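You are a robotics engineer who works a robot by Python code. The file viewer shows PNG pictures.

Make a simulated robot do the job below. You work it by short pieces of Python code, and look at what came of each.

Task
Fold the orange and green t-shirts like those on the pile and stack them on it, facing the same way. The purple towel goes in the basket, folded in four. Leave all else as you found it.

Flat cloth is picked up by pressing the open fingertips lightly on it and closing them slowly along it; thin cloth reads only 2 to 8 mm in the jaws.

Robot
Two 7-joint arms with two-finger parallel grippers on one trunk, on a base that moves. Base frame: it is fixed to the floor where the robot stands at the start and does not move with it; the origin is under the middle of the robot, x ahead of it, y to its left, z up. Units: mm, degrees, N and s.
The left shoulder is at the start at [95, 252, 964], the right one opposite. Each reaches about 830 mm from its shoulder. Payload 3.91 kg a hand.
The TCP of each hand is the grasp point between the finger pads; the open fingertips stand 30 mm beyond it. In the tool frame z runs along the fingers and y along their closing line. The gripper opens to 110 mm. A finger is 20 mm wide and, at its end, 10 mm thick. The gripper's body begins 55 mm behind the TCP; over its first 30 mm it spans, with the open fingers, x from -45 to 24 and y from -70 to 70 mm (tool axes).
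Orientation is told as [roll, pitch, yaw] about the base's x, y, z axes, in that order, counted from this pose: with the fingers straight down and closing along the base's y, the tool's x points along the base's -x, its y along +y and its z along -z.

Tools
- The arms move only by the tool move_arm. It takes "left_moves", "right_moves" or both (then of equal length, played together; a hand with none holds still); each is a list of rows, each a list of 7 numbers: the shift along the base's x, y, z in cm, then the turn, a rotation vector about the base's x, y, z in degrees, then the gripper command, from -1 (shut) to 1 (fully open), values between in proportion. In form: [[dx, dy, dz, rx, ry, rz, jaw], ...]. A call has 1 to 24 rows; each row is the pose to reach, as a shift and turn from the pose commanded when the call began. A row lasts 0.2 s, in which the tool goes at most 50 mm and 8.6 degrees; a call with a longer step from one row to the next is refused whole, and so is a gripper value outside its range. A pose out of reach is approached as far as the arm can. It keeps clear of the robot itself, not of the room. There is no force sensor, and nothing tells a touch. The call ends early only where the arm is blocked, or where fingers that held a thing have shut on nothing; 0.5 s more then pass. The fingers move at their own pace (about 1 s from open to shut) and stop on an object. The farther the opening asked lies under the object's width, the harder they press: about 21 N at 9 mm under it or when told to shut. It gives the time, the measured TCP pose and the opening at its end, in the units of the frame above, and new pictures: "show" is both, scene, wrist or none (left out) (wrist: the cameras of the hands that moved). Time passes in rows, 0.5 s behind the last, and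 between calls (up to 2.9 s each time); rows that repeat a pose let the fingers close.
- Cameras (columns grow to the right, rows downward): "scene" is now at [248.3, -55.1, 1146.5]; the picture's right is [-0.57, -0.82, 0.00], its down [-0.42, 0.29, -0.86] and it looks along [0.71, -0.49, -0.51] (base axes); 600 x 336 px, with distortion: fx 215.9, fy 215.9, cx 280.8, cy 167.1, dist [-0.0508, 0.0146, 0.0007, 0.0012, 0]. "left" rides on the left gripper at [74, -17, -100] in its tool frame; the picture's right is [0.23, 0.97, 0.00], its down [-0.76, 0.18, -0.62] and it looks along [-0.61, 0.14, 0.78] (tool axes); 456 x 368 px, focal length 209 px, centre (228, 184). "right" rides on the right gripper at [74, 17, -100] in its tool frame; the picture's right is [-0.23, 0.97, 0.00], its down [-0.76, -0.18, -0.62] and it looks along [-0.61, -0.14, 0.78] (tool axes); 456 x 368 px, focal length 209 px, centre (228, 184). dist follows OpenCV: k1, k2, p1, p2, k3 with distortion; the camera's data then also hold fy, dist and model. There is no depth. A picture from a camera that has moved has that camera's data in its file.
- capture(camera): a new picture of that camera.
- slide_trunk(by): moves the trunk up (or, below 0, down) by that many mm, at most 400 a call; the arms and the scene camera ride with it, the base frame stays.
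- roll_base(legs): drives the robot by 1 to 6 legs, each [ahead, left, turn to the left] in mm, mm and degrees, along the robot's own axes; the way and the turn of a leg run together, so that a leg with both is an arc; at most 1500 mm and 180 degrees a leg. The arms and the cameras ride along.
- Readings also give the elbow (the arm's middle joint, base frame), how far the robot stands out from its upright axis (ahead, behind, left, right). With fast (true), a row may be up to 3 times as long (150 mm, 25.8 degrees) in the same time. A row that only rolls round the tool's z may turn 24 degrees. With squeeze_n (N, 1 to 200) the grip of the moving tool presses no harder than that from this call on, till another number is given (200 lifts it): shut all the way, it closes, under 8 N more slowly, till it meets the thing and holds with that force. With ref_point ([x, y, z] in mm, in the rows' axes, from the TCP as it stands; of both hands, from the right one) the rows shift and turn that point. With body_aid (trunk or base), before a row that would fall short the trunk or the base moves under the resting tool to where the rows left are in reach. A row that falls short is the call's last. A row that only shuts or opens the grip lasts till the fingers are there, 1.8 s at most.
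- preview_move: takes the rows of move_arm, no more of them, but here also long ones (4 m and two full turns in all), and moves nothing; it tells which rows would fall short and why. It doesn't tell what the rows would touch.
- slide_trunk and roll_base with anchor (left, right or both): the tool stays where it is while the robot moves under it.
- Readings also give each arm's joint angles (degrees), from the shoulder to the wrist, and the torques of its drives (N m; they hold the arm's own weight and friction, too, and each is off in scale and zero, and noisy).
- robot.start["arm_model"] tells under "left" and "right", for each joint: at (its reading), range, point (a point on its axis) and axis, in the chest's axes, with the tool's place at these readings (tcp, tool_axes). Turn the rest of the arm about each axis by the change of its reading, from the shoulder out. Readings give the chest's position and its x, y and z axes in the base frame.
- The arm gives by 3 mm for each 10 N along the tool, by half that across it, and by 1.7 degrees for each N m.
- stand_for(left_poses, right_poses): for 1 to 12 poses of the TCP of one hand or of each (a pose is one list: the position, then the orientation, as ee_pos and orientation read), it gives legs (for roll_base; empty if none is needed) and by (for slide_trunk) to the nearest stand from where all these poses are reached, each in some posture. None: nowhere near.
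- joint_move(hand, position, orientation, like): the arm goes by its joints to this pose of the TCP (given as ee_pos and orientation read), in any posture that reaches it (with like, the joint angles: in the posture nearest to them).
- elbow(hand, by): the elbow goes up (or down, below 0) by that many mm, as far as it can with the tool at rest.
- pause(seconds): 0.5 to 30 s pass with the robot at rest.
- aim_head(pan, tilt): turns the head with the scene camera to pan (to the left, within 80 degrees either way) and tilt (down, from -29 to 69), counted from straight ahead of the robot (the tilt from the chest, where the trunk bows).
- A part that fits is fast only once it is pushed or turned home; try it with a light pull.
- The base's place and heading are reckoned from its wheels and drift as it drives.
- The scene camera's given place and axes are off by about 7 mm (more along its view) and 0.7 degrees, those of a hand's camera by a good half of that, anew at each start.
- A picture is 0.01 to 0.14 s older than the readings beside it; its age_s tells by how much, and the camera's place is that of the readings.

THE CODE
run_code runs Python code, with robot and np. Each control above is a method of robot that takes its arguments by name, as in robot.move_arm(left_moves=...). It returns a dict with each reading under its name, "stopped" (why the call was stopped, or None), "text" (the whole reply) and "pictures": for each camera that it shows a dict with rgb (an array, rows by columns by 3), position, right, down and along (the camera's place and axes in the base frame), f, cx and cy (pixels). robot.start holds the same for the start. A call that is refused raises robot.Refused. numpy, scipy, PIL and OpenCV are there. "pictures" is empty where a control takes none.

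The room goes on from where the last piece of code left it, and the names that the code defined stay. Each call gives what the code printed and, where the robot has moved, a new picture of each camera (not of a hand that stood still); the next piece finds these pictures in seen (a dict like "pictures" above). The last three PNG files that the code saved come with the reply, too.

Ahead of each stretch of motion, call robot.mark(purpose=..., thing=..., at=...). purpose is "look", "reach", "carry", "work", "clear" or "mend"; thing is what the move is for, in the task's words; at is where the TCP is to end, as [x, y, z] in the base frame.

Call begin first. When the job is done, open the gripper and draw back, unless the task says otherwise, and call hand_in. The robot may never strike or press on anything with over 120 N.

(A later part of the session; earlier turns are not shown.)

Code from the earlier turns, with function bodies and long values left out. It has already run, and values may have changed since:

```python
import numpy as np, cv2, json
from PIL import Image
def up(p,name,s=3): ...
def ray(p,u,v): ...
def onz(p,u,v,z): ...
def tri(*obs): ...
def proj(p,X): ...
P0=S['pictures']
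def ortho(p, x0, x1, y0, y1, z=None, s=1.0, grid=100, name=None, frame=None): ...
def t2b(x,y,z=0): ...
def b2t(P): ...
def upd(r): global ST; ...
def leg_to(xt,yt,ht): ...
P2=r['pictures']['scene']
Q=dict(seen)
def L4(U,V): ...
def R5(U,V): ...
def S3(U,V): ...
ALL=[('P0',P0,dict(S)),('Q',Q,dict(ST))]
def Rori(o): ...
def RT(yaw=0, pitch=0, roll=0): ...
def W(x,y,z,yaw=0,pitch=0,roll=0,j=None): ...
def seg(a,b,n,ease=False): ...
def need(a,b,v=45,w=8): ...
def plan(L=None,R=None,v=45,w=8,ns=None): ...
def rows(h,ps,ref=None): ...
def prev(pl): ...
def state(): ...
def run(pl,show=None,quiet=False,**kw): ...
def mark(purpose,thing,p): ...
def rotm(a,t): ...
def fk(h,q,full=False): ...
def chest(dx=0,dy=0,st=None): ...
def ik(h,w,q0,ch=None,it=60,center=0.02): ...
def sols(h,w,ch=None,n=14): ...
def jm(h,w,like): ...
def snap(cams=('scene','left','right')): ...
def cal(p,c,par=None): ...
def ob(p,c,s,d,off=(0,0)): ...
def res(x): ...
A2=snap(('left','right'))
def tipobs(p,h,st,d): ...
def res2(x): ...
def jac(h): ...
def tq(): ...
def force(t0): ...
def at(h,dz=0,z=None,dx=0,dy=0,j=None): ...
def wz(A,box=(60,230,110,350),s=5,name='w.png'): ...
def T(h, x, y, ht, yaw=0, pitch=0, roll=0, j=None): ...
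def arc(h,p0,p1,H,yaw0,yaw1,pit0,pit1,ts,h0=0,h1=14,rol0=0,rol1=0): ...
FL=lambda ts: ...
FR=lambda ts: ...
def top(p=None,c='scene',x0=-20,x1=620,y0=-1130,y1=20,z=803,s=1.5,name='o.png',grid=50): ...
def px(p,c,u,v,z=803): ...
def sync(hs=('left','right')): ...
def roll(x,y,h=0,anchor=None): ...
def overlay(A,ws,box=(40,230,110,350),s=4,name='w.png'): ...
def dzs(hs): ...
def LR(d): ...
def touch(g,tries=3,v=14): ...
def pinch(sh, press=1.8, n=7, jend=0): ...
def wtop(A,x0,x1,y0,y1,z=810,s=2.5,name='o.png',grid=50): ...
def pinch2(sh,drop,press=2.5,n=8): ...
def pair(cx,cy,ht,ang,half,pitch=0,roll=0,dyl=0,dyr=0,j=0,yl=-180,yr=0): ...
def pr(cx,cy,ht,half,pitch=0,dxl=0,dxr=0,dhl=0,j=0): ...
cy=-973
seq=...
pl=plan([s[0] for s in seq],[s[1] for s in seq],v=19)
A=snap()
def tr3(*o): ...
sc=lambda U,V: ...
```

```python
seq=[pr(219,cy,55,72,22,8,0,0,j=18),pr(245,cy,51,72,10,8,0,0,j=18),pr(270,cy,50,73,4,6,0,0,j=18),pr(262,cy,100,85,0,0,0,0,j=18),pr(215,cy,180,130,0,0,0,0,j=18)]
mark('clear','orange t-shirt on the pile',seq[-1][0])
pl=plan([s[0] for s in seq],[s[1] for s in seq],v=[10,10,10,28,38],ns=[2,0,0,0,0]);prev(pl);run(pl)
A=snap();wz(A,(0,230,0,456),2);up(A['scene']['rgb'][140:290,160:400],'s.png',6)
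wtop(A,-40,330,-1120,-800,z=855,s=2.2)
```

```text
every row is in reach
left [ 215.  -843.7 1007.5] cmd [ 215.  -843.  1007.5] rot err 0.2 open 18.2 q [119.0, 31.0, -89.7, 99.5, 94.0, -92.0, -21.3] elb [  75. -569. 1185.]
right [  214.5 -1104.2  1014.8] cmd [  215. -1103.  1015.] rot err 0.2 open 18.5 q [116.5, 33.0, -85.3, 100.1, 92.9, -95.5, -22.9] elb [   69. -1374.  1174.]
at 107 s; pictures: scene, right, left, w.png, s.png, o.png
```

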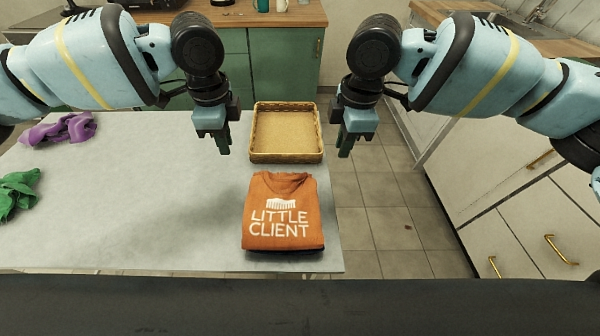

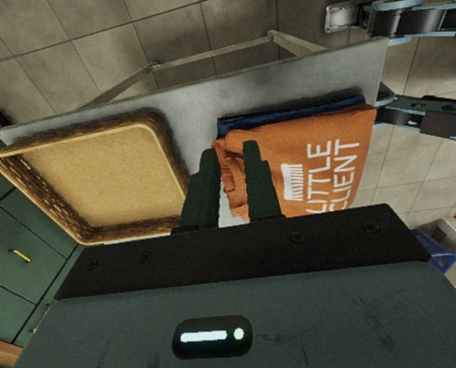

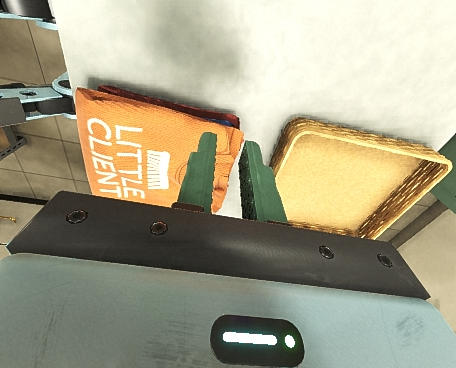

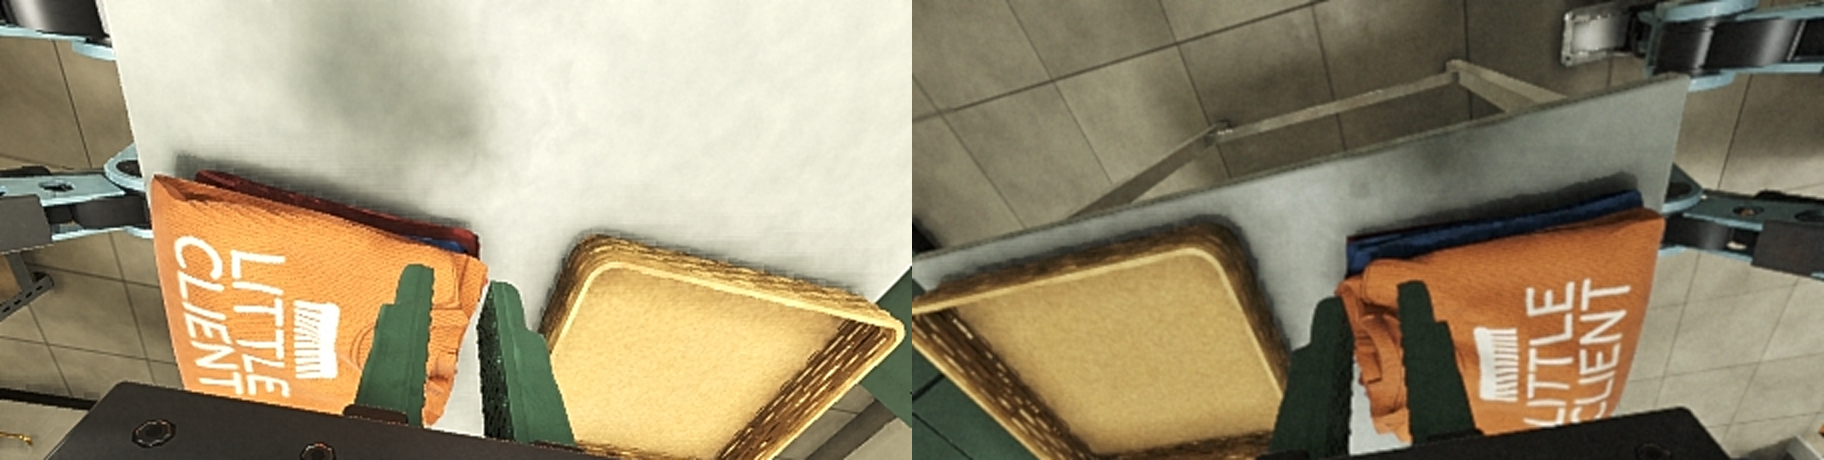

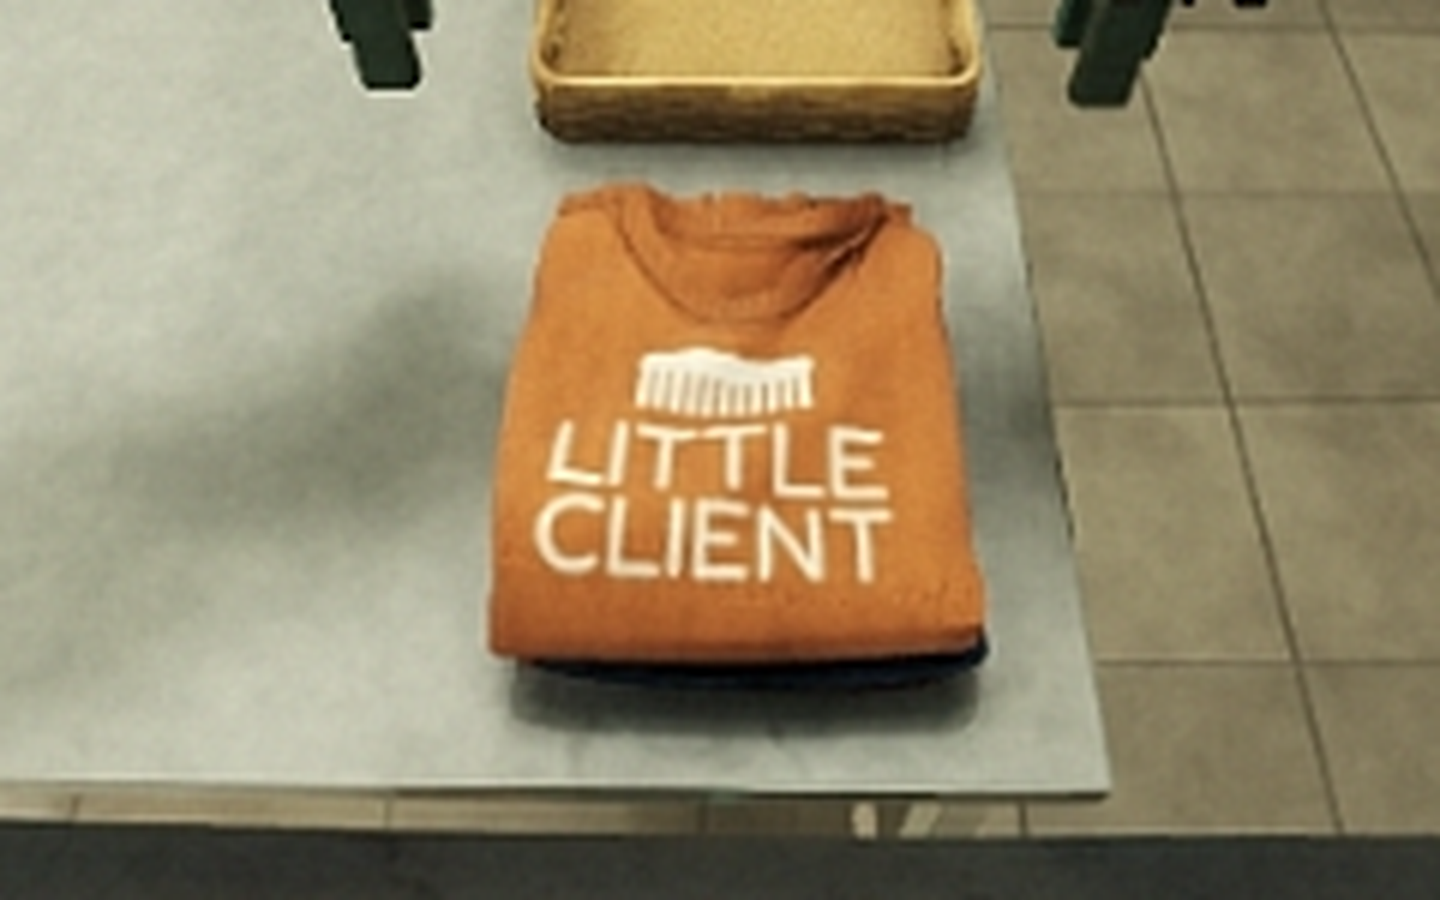

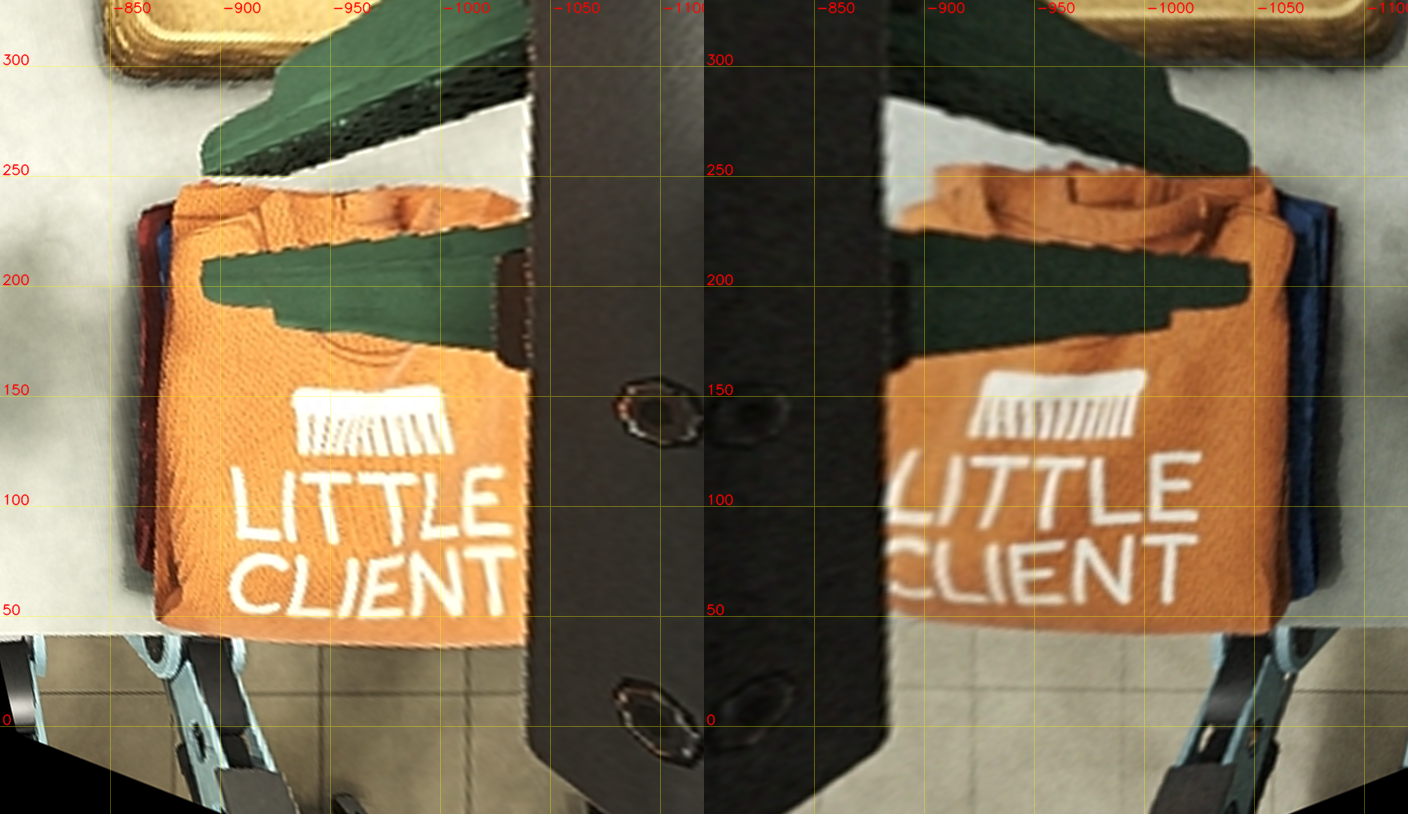

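```python
for i,(n,a,st) in enumerate(ALL):
    if 'right' in a and abs(b2t(st['right_ee_pos'])[0]-187)<3: ib=i
p=ALL[ib][1]['right'];print(ib)
for uv in[(364,190),(440,178),(440,222),(385,228)]:
    print([px(p,'right',*uv,z)[:2] for z in(0,280)])
print(tri((cal(p,'right'),366,186),(cal(A2['right'],'right'),404,222)))
up(p['rgb'][120:280,330:456],'c.png',6)
up(ALL[-1][1]['right']['rgb'][160:330,350:456],'c2.png',6)
```

```text
25
[array([-586.5,  561.2]), array([-409.6,  281.5])]
[array([-1091.9,   560.7]), array([-797.1,  281.1])]
[array([-1270.9,  1076.8]), array([-934.2,  676.7])]
[array([-836.9, 1060. ]), array([-601.6,  663.8])]
(array([ 27.6, 299.2, 257. ]), [81.7, 81.7])
at 107 s; pictures: c.png, c2.png
```

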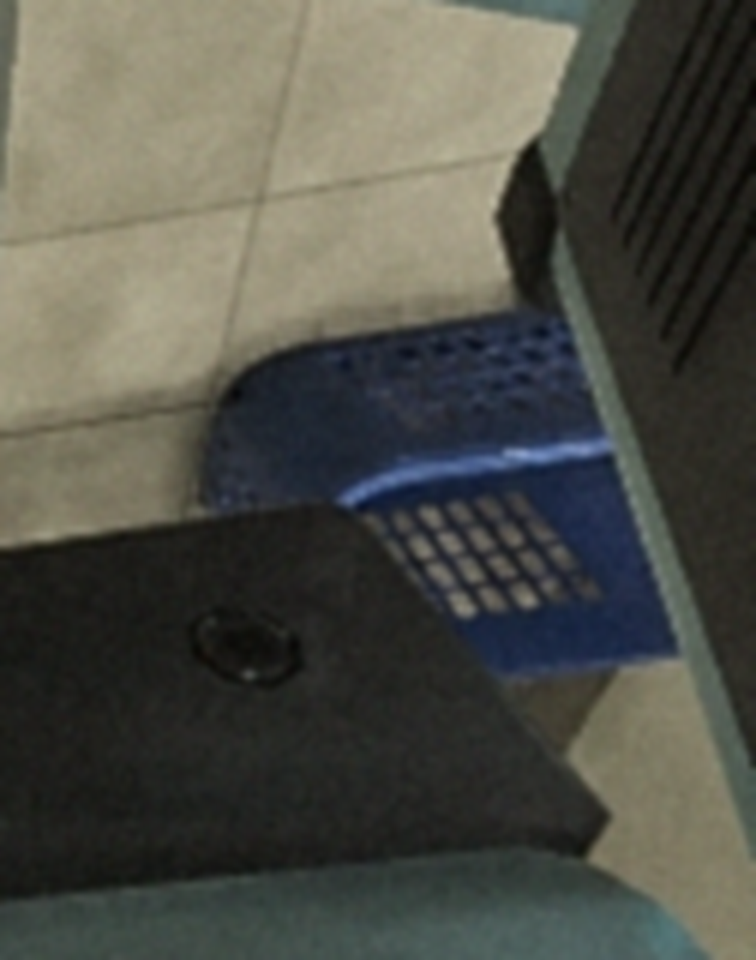

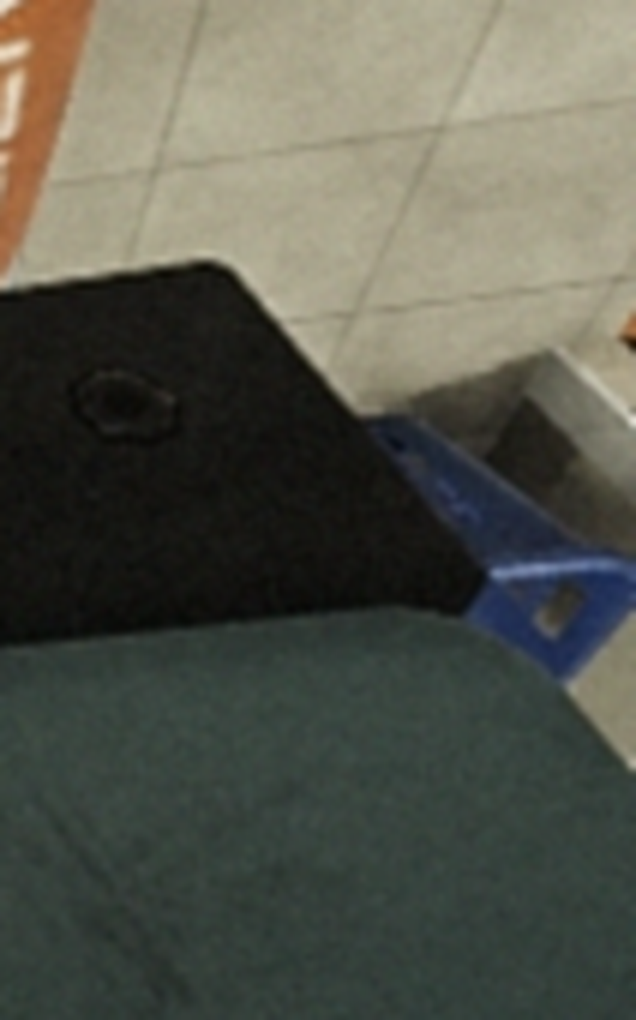

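```python
mark('reach','green t-shirt',T('left',230,-110,180,-90))
roll(-270,-230)
A=snap();up(A['scene']['rgb'][90:290,160:400],'s.png',6);up(A['left']['rgb'][0:230],'l.png',4);up(A['right']['rgb'][0:240],'r.png',4)
```

```text
base [-266.5 -222.   -15.4] None
at 114 s; pictures: scene, right, left, s.png, l.png, r.png
```

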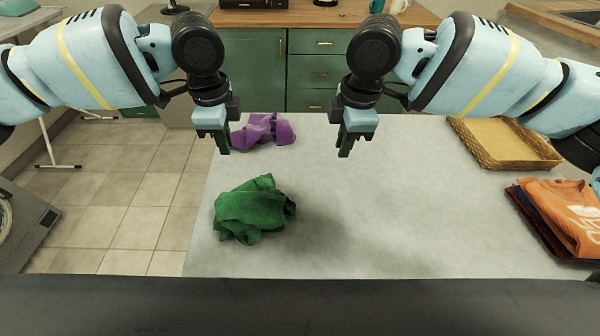

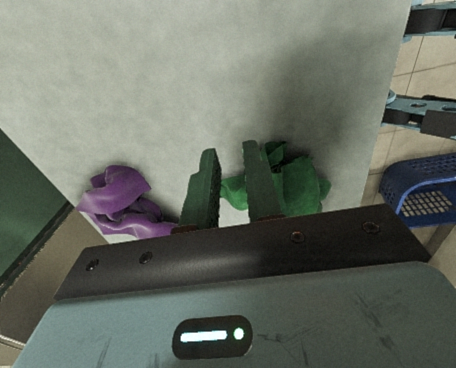

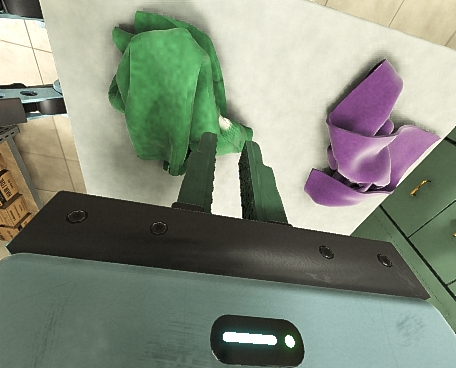

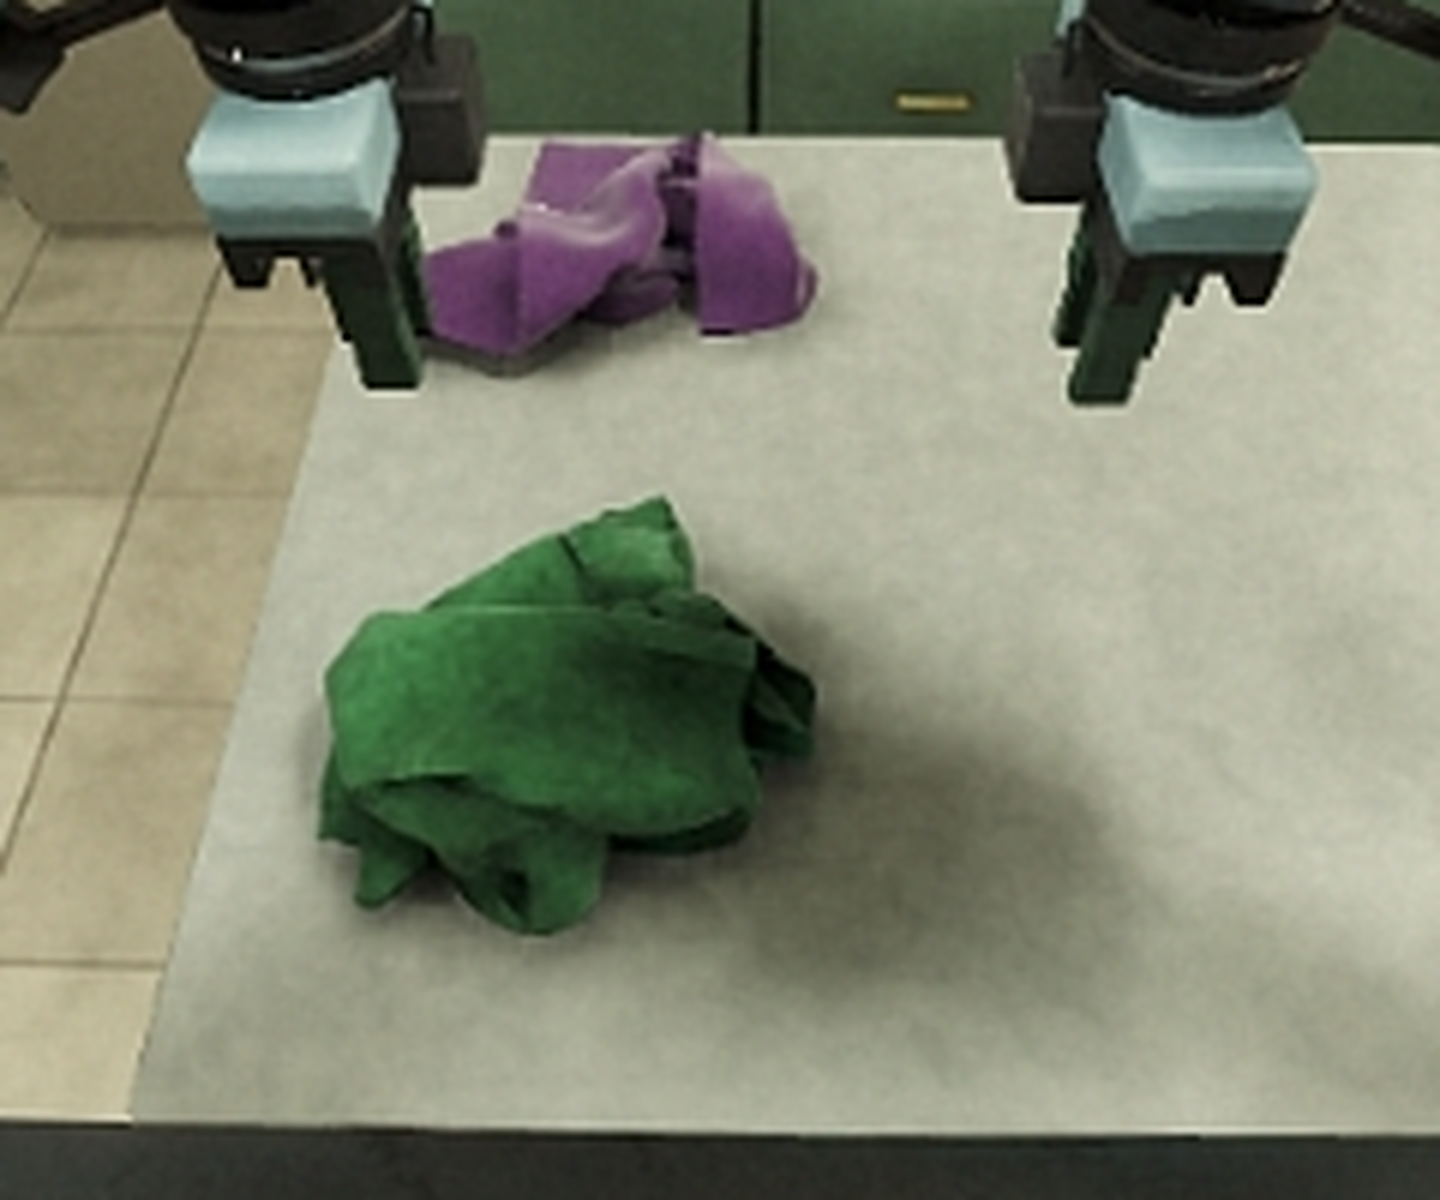

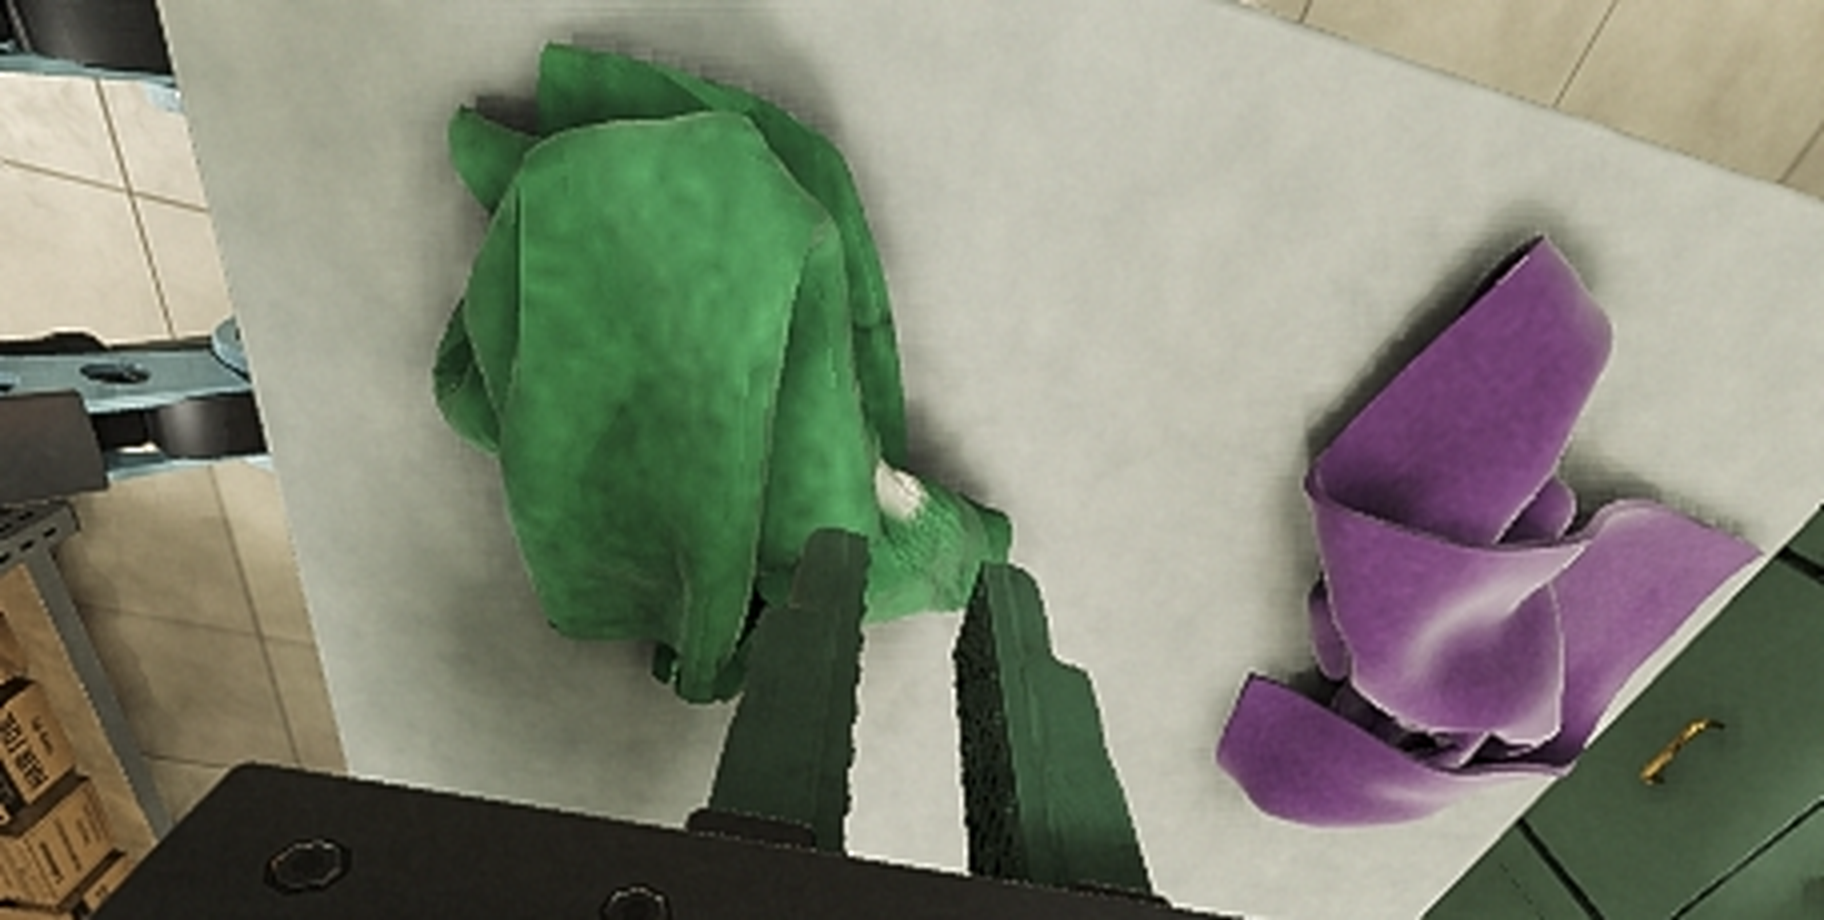

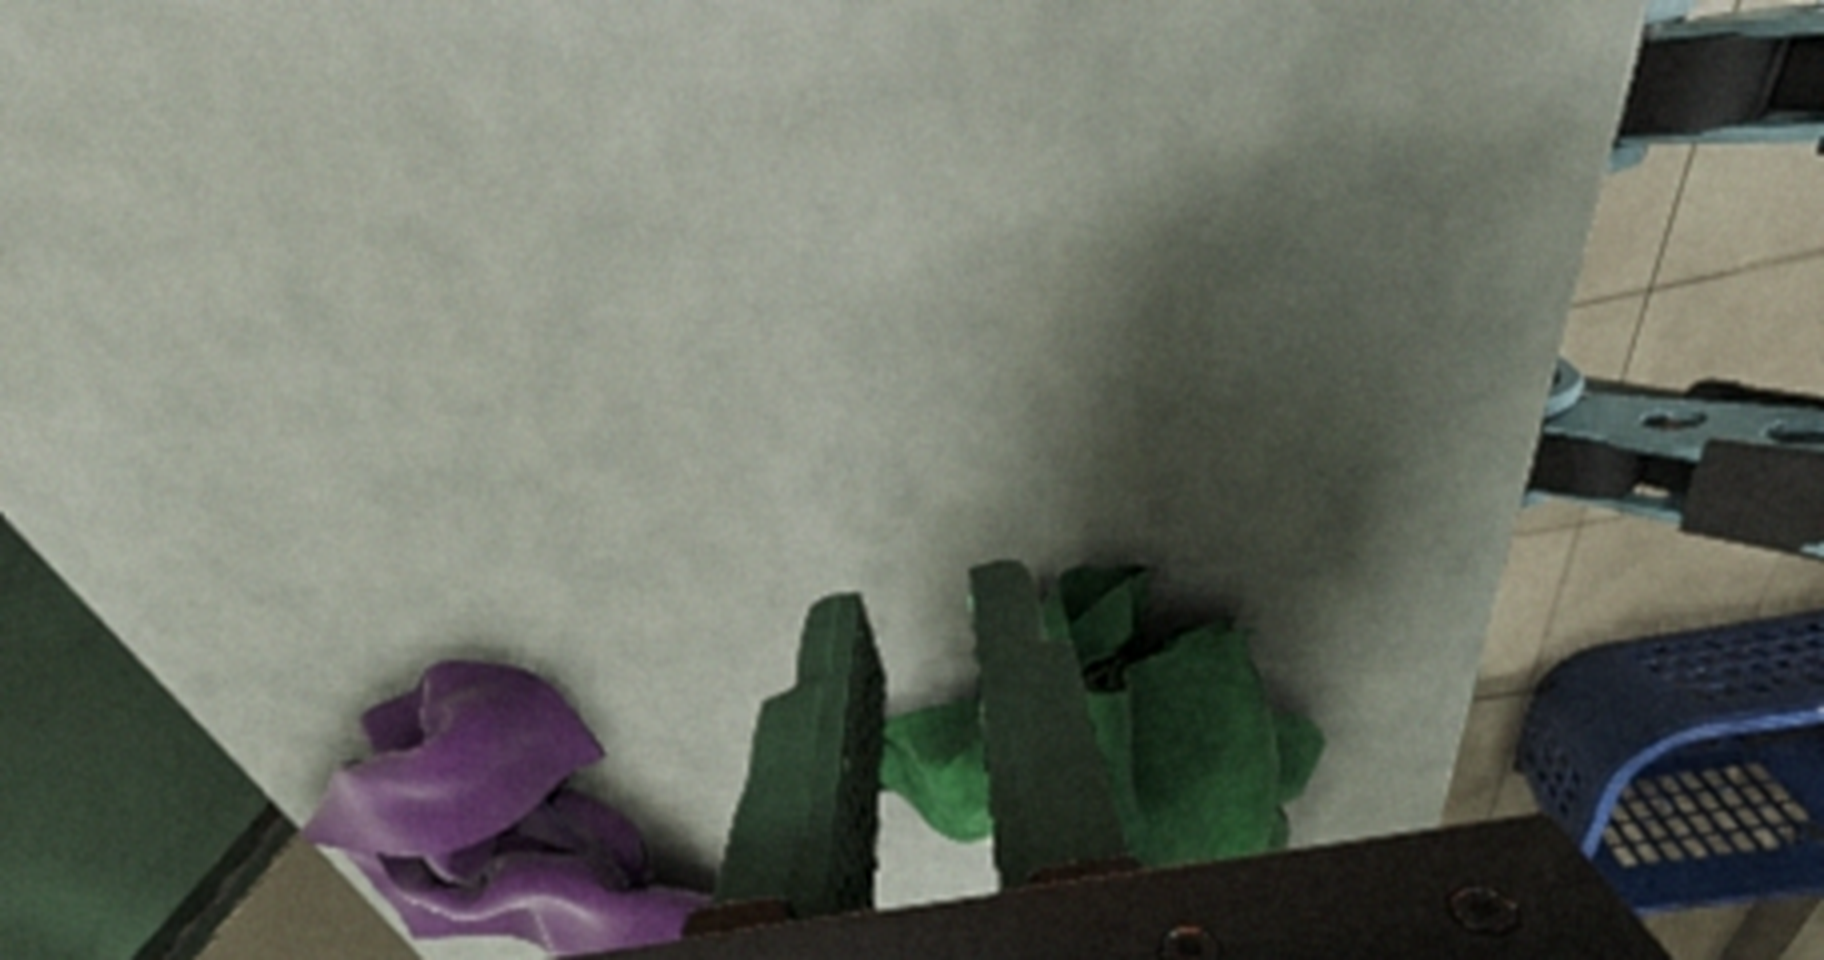

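```python
def enh(rgb,s=6,gamma=0.7,clip=3):
    im=cv2.resize(rgb,None,fx=s,fy=s,interpolation=cv2.INTER_CUBIC)
    lab=cv2.cvtColor(im,cv2.COLOR_RGB2LAB);L=(255*(lab[...,0]/255.)**gamma).astype(np.uint8)
    lab[...,0]=cv2.createCLAHE(clip,(4,4)).apply(L);return cv2.cvtColor(lab,cv2.COLOR_LAB2RGB)
def avg(c,n=6):
    ps=[robot.capture(camera=c)['pictures'][c] for i in range(n)]
    p=dict(ps[0]);p['rgb']=np.mean([q['rgb'] for q in ps],0).round().astype(np.uint8);return p
G0={c:avg(c,4) for c in('left','scene','right')}
Image.fromarray(enh(G0['left']['rgb'][0:185,100:265],7)).save('l.png')
Image.fromarray(np.hstack([enh(P0['left']['rgb'][75:190,45:200],7),enh(Q['left']['rgb'][70:185,356:456],7)])).save('c.png')
Image.fromarray(np.hstack([enh(G0['scene']['rgb'][165:255,205:305],9),enh(P2['rgb'][238:328,50:165],9)])).save('s.png')
```

```text
at 114 s; pictures: l.png, c.png, s.png
```

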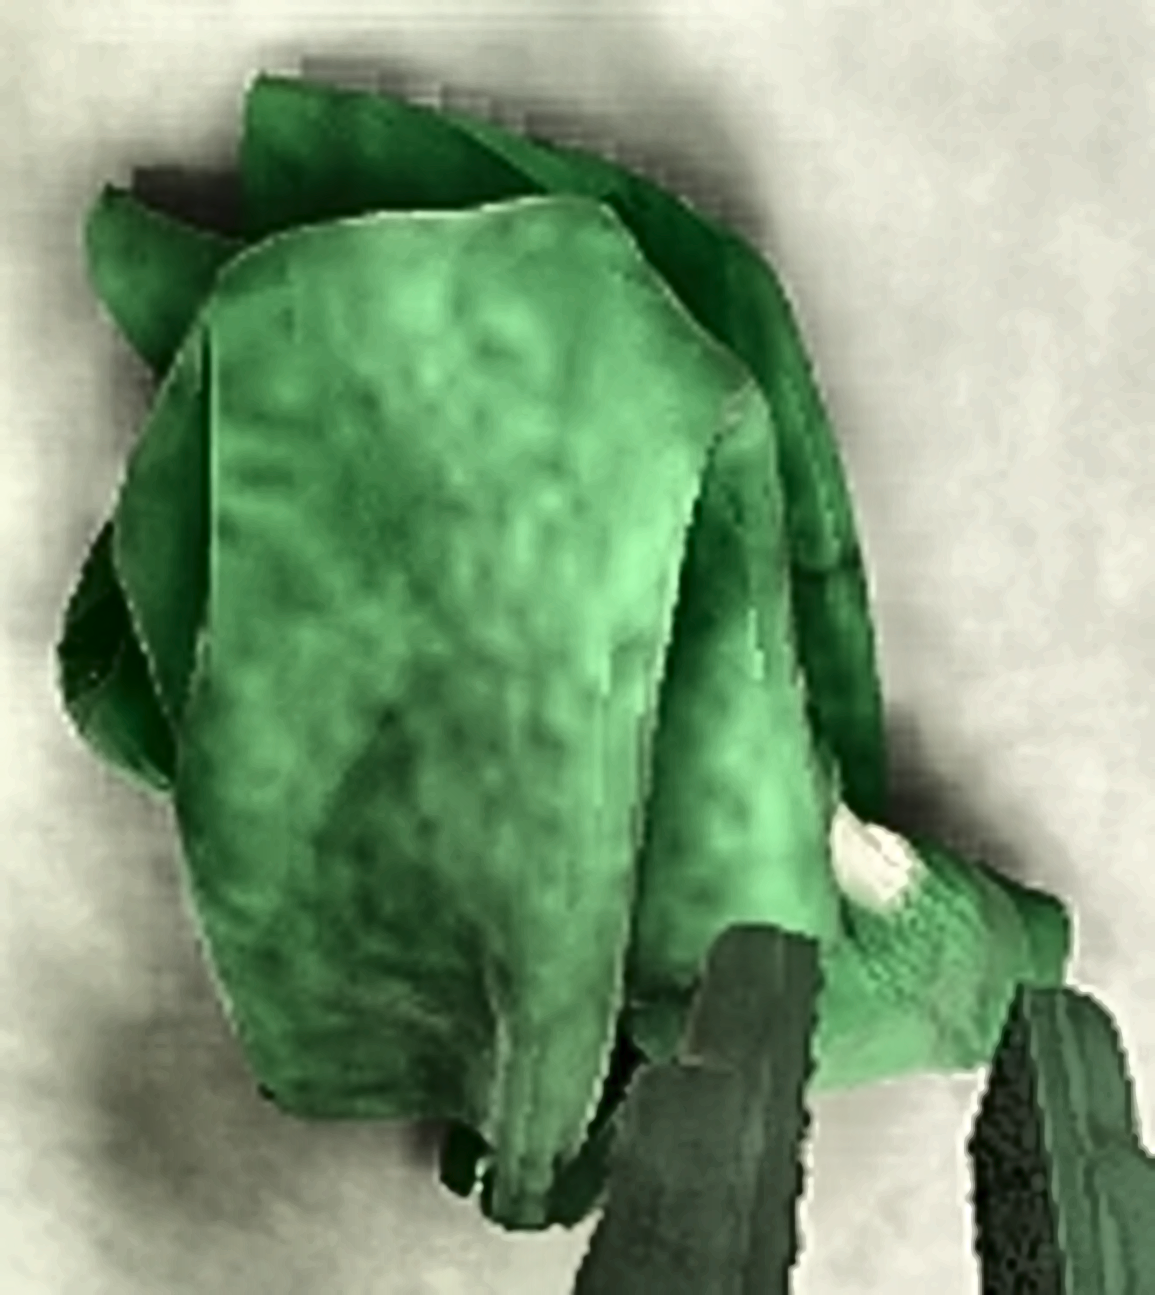

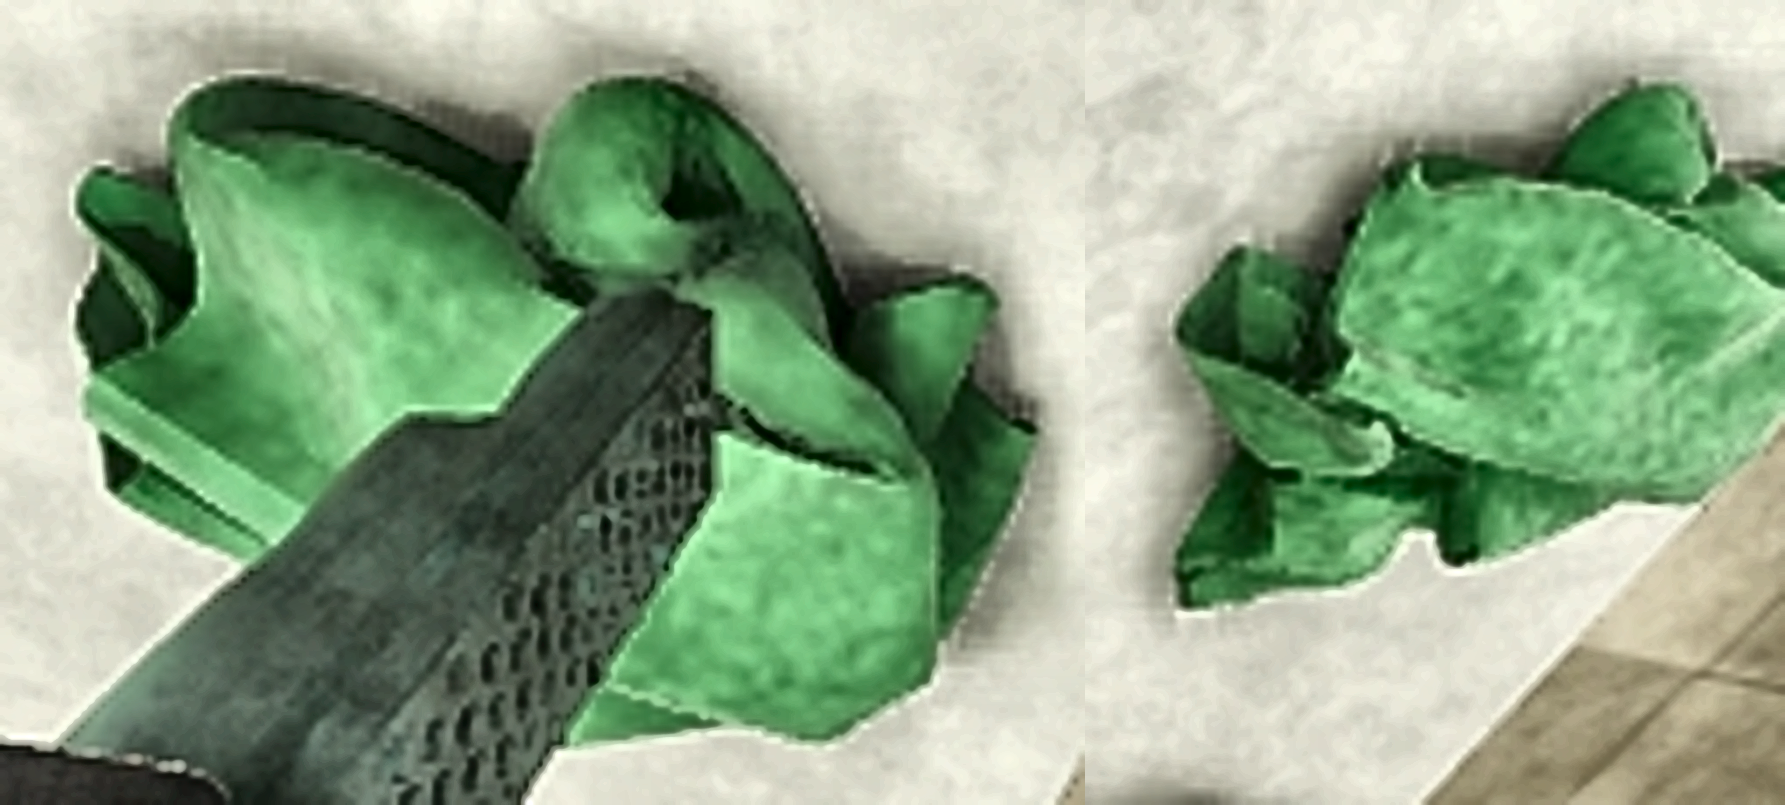

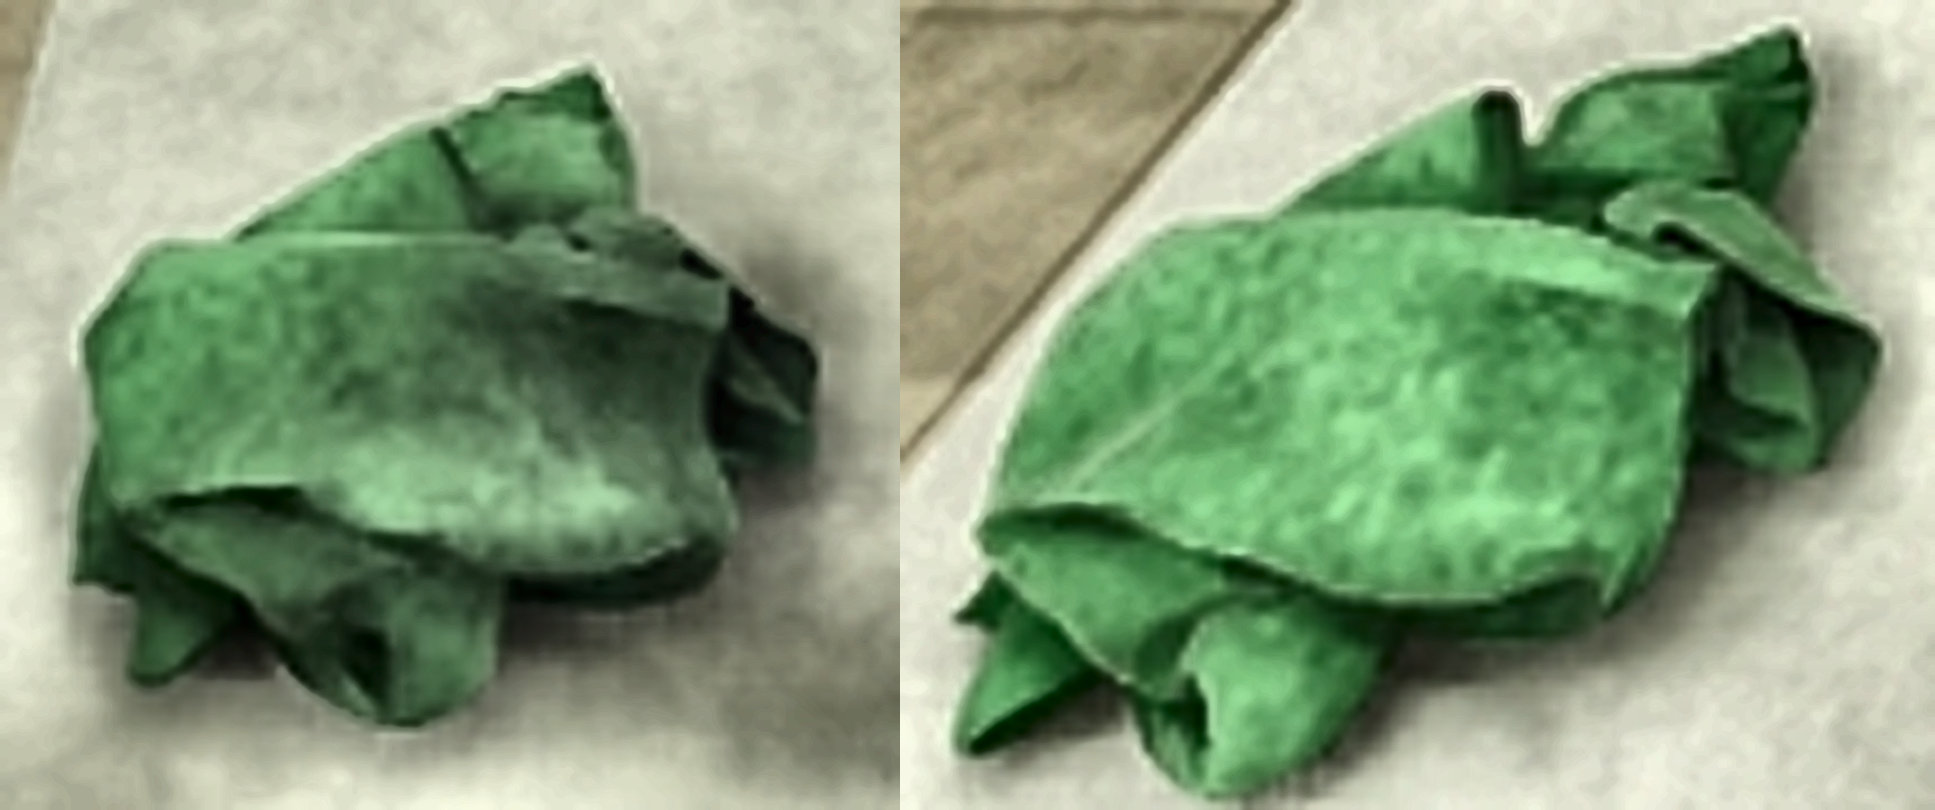

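```python
A=G0
print(tr3(('left',100+500/7,1222/7),('scene',205+727/9-.5,165+326/9-.5)))
print(tr3(('left',100+545/7,1222/7),('scene',205+729/9-.5,165+285/9-.5)))
print(tr3(('left',100+487/7,970/7),('scene',205+535/9-.5,165+280/9-.5)))
print('far tip',tr3(('left',100+1070/7,905/7),('scene',205+590/9-.5,165+70/9-.5)))
print('top',tr3(('left',100+215/7,310/7),('scene',205+125/9-.5,165+505/9-.5)))
Image.fromarray(enh(G0['right']['rgb'][125:225,215:340],9)).save('r.png')
print(b2t(tri((cal(P0['left'],'left'),45+88/7,75+385/7),(cal(P0['scene'],'scene'),301.5,193))[0]))
```

```text
(array([ 176.1, -233.5,  849.8]), [1.6, 1.6])
(array([ 186.9, -232.8,  850.4]), [3.7, 3.7])
(array([ 176.8, -174.4,  861.9]), [10.0, 10.0])
far tip (array([ 302.1, -177.4,  780. ]), [17.2, 17.2])
top (array([123.6, -74.9, 846.8]), [0.2, 0.2])
[ 161.74724978 -229.76698455  853.6       ]
at 114 s; pictures: r.png
```

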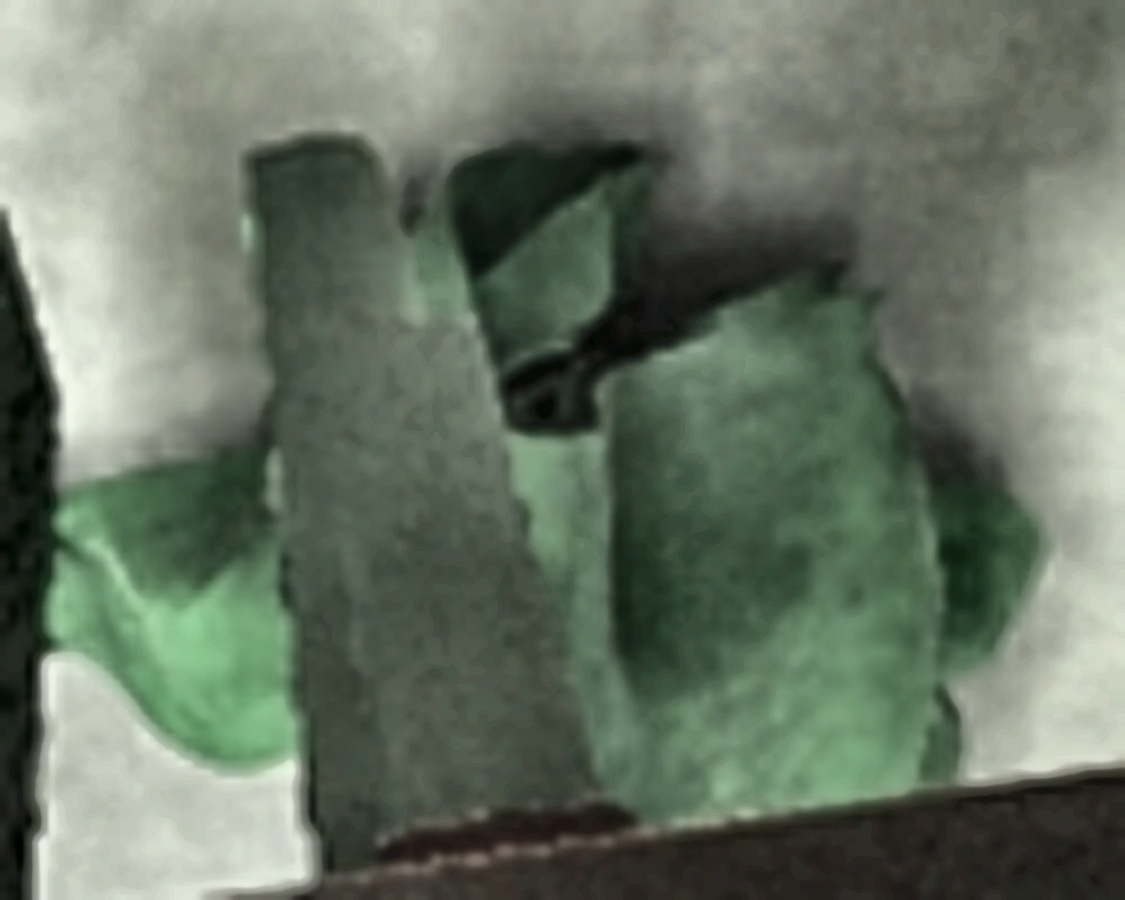

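```python
gr=T('right',182,-220,33,90,j=36)
mark('reach','green t-shirt, hem corner',gr)
pl=plan([T('left',215,-50,200,-90,j=40)],[T('right',182,-222,90,90,j=36)],v=35);run(pl)
A=snap(('right',));overlay(A,dict(right=gr),s=6,box=(40,230,130,330))
Image.fromarray(enh(avg('right',4)['rgb'][40:230,130:330],6)).save('r.png')
```

```text
left [ 215.   -50.8 1027.5] cmd [ 215.   -50.  1027.5] rot err 0.3 open 40.2 q [120.4, 39.9, -87.7, 106.0, 95.8, -94.5, -23.5] elb [  65.  217. 1190.]
right [ 181.8 -222.4  924.4] cmd [ 182. -222.  925.] rot err 0.3 open 36.2 q [108.7, 13.3, -91.1, 97.3, 84.1, -88.7, -5.9] elb [ 121. -524. 1126.]
at 115 s; pictures: scene, right, left, w.png, r.png
```

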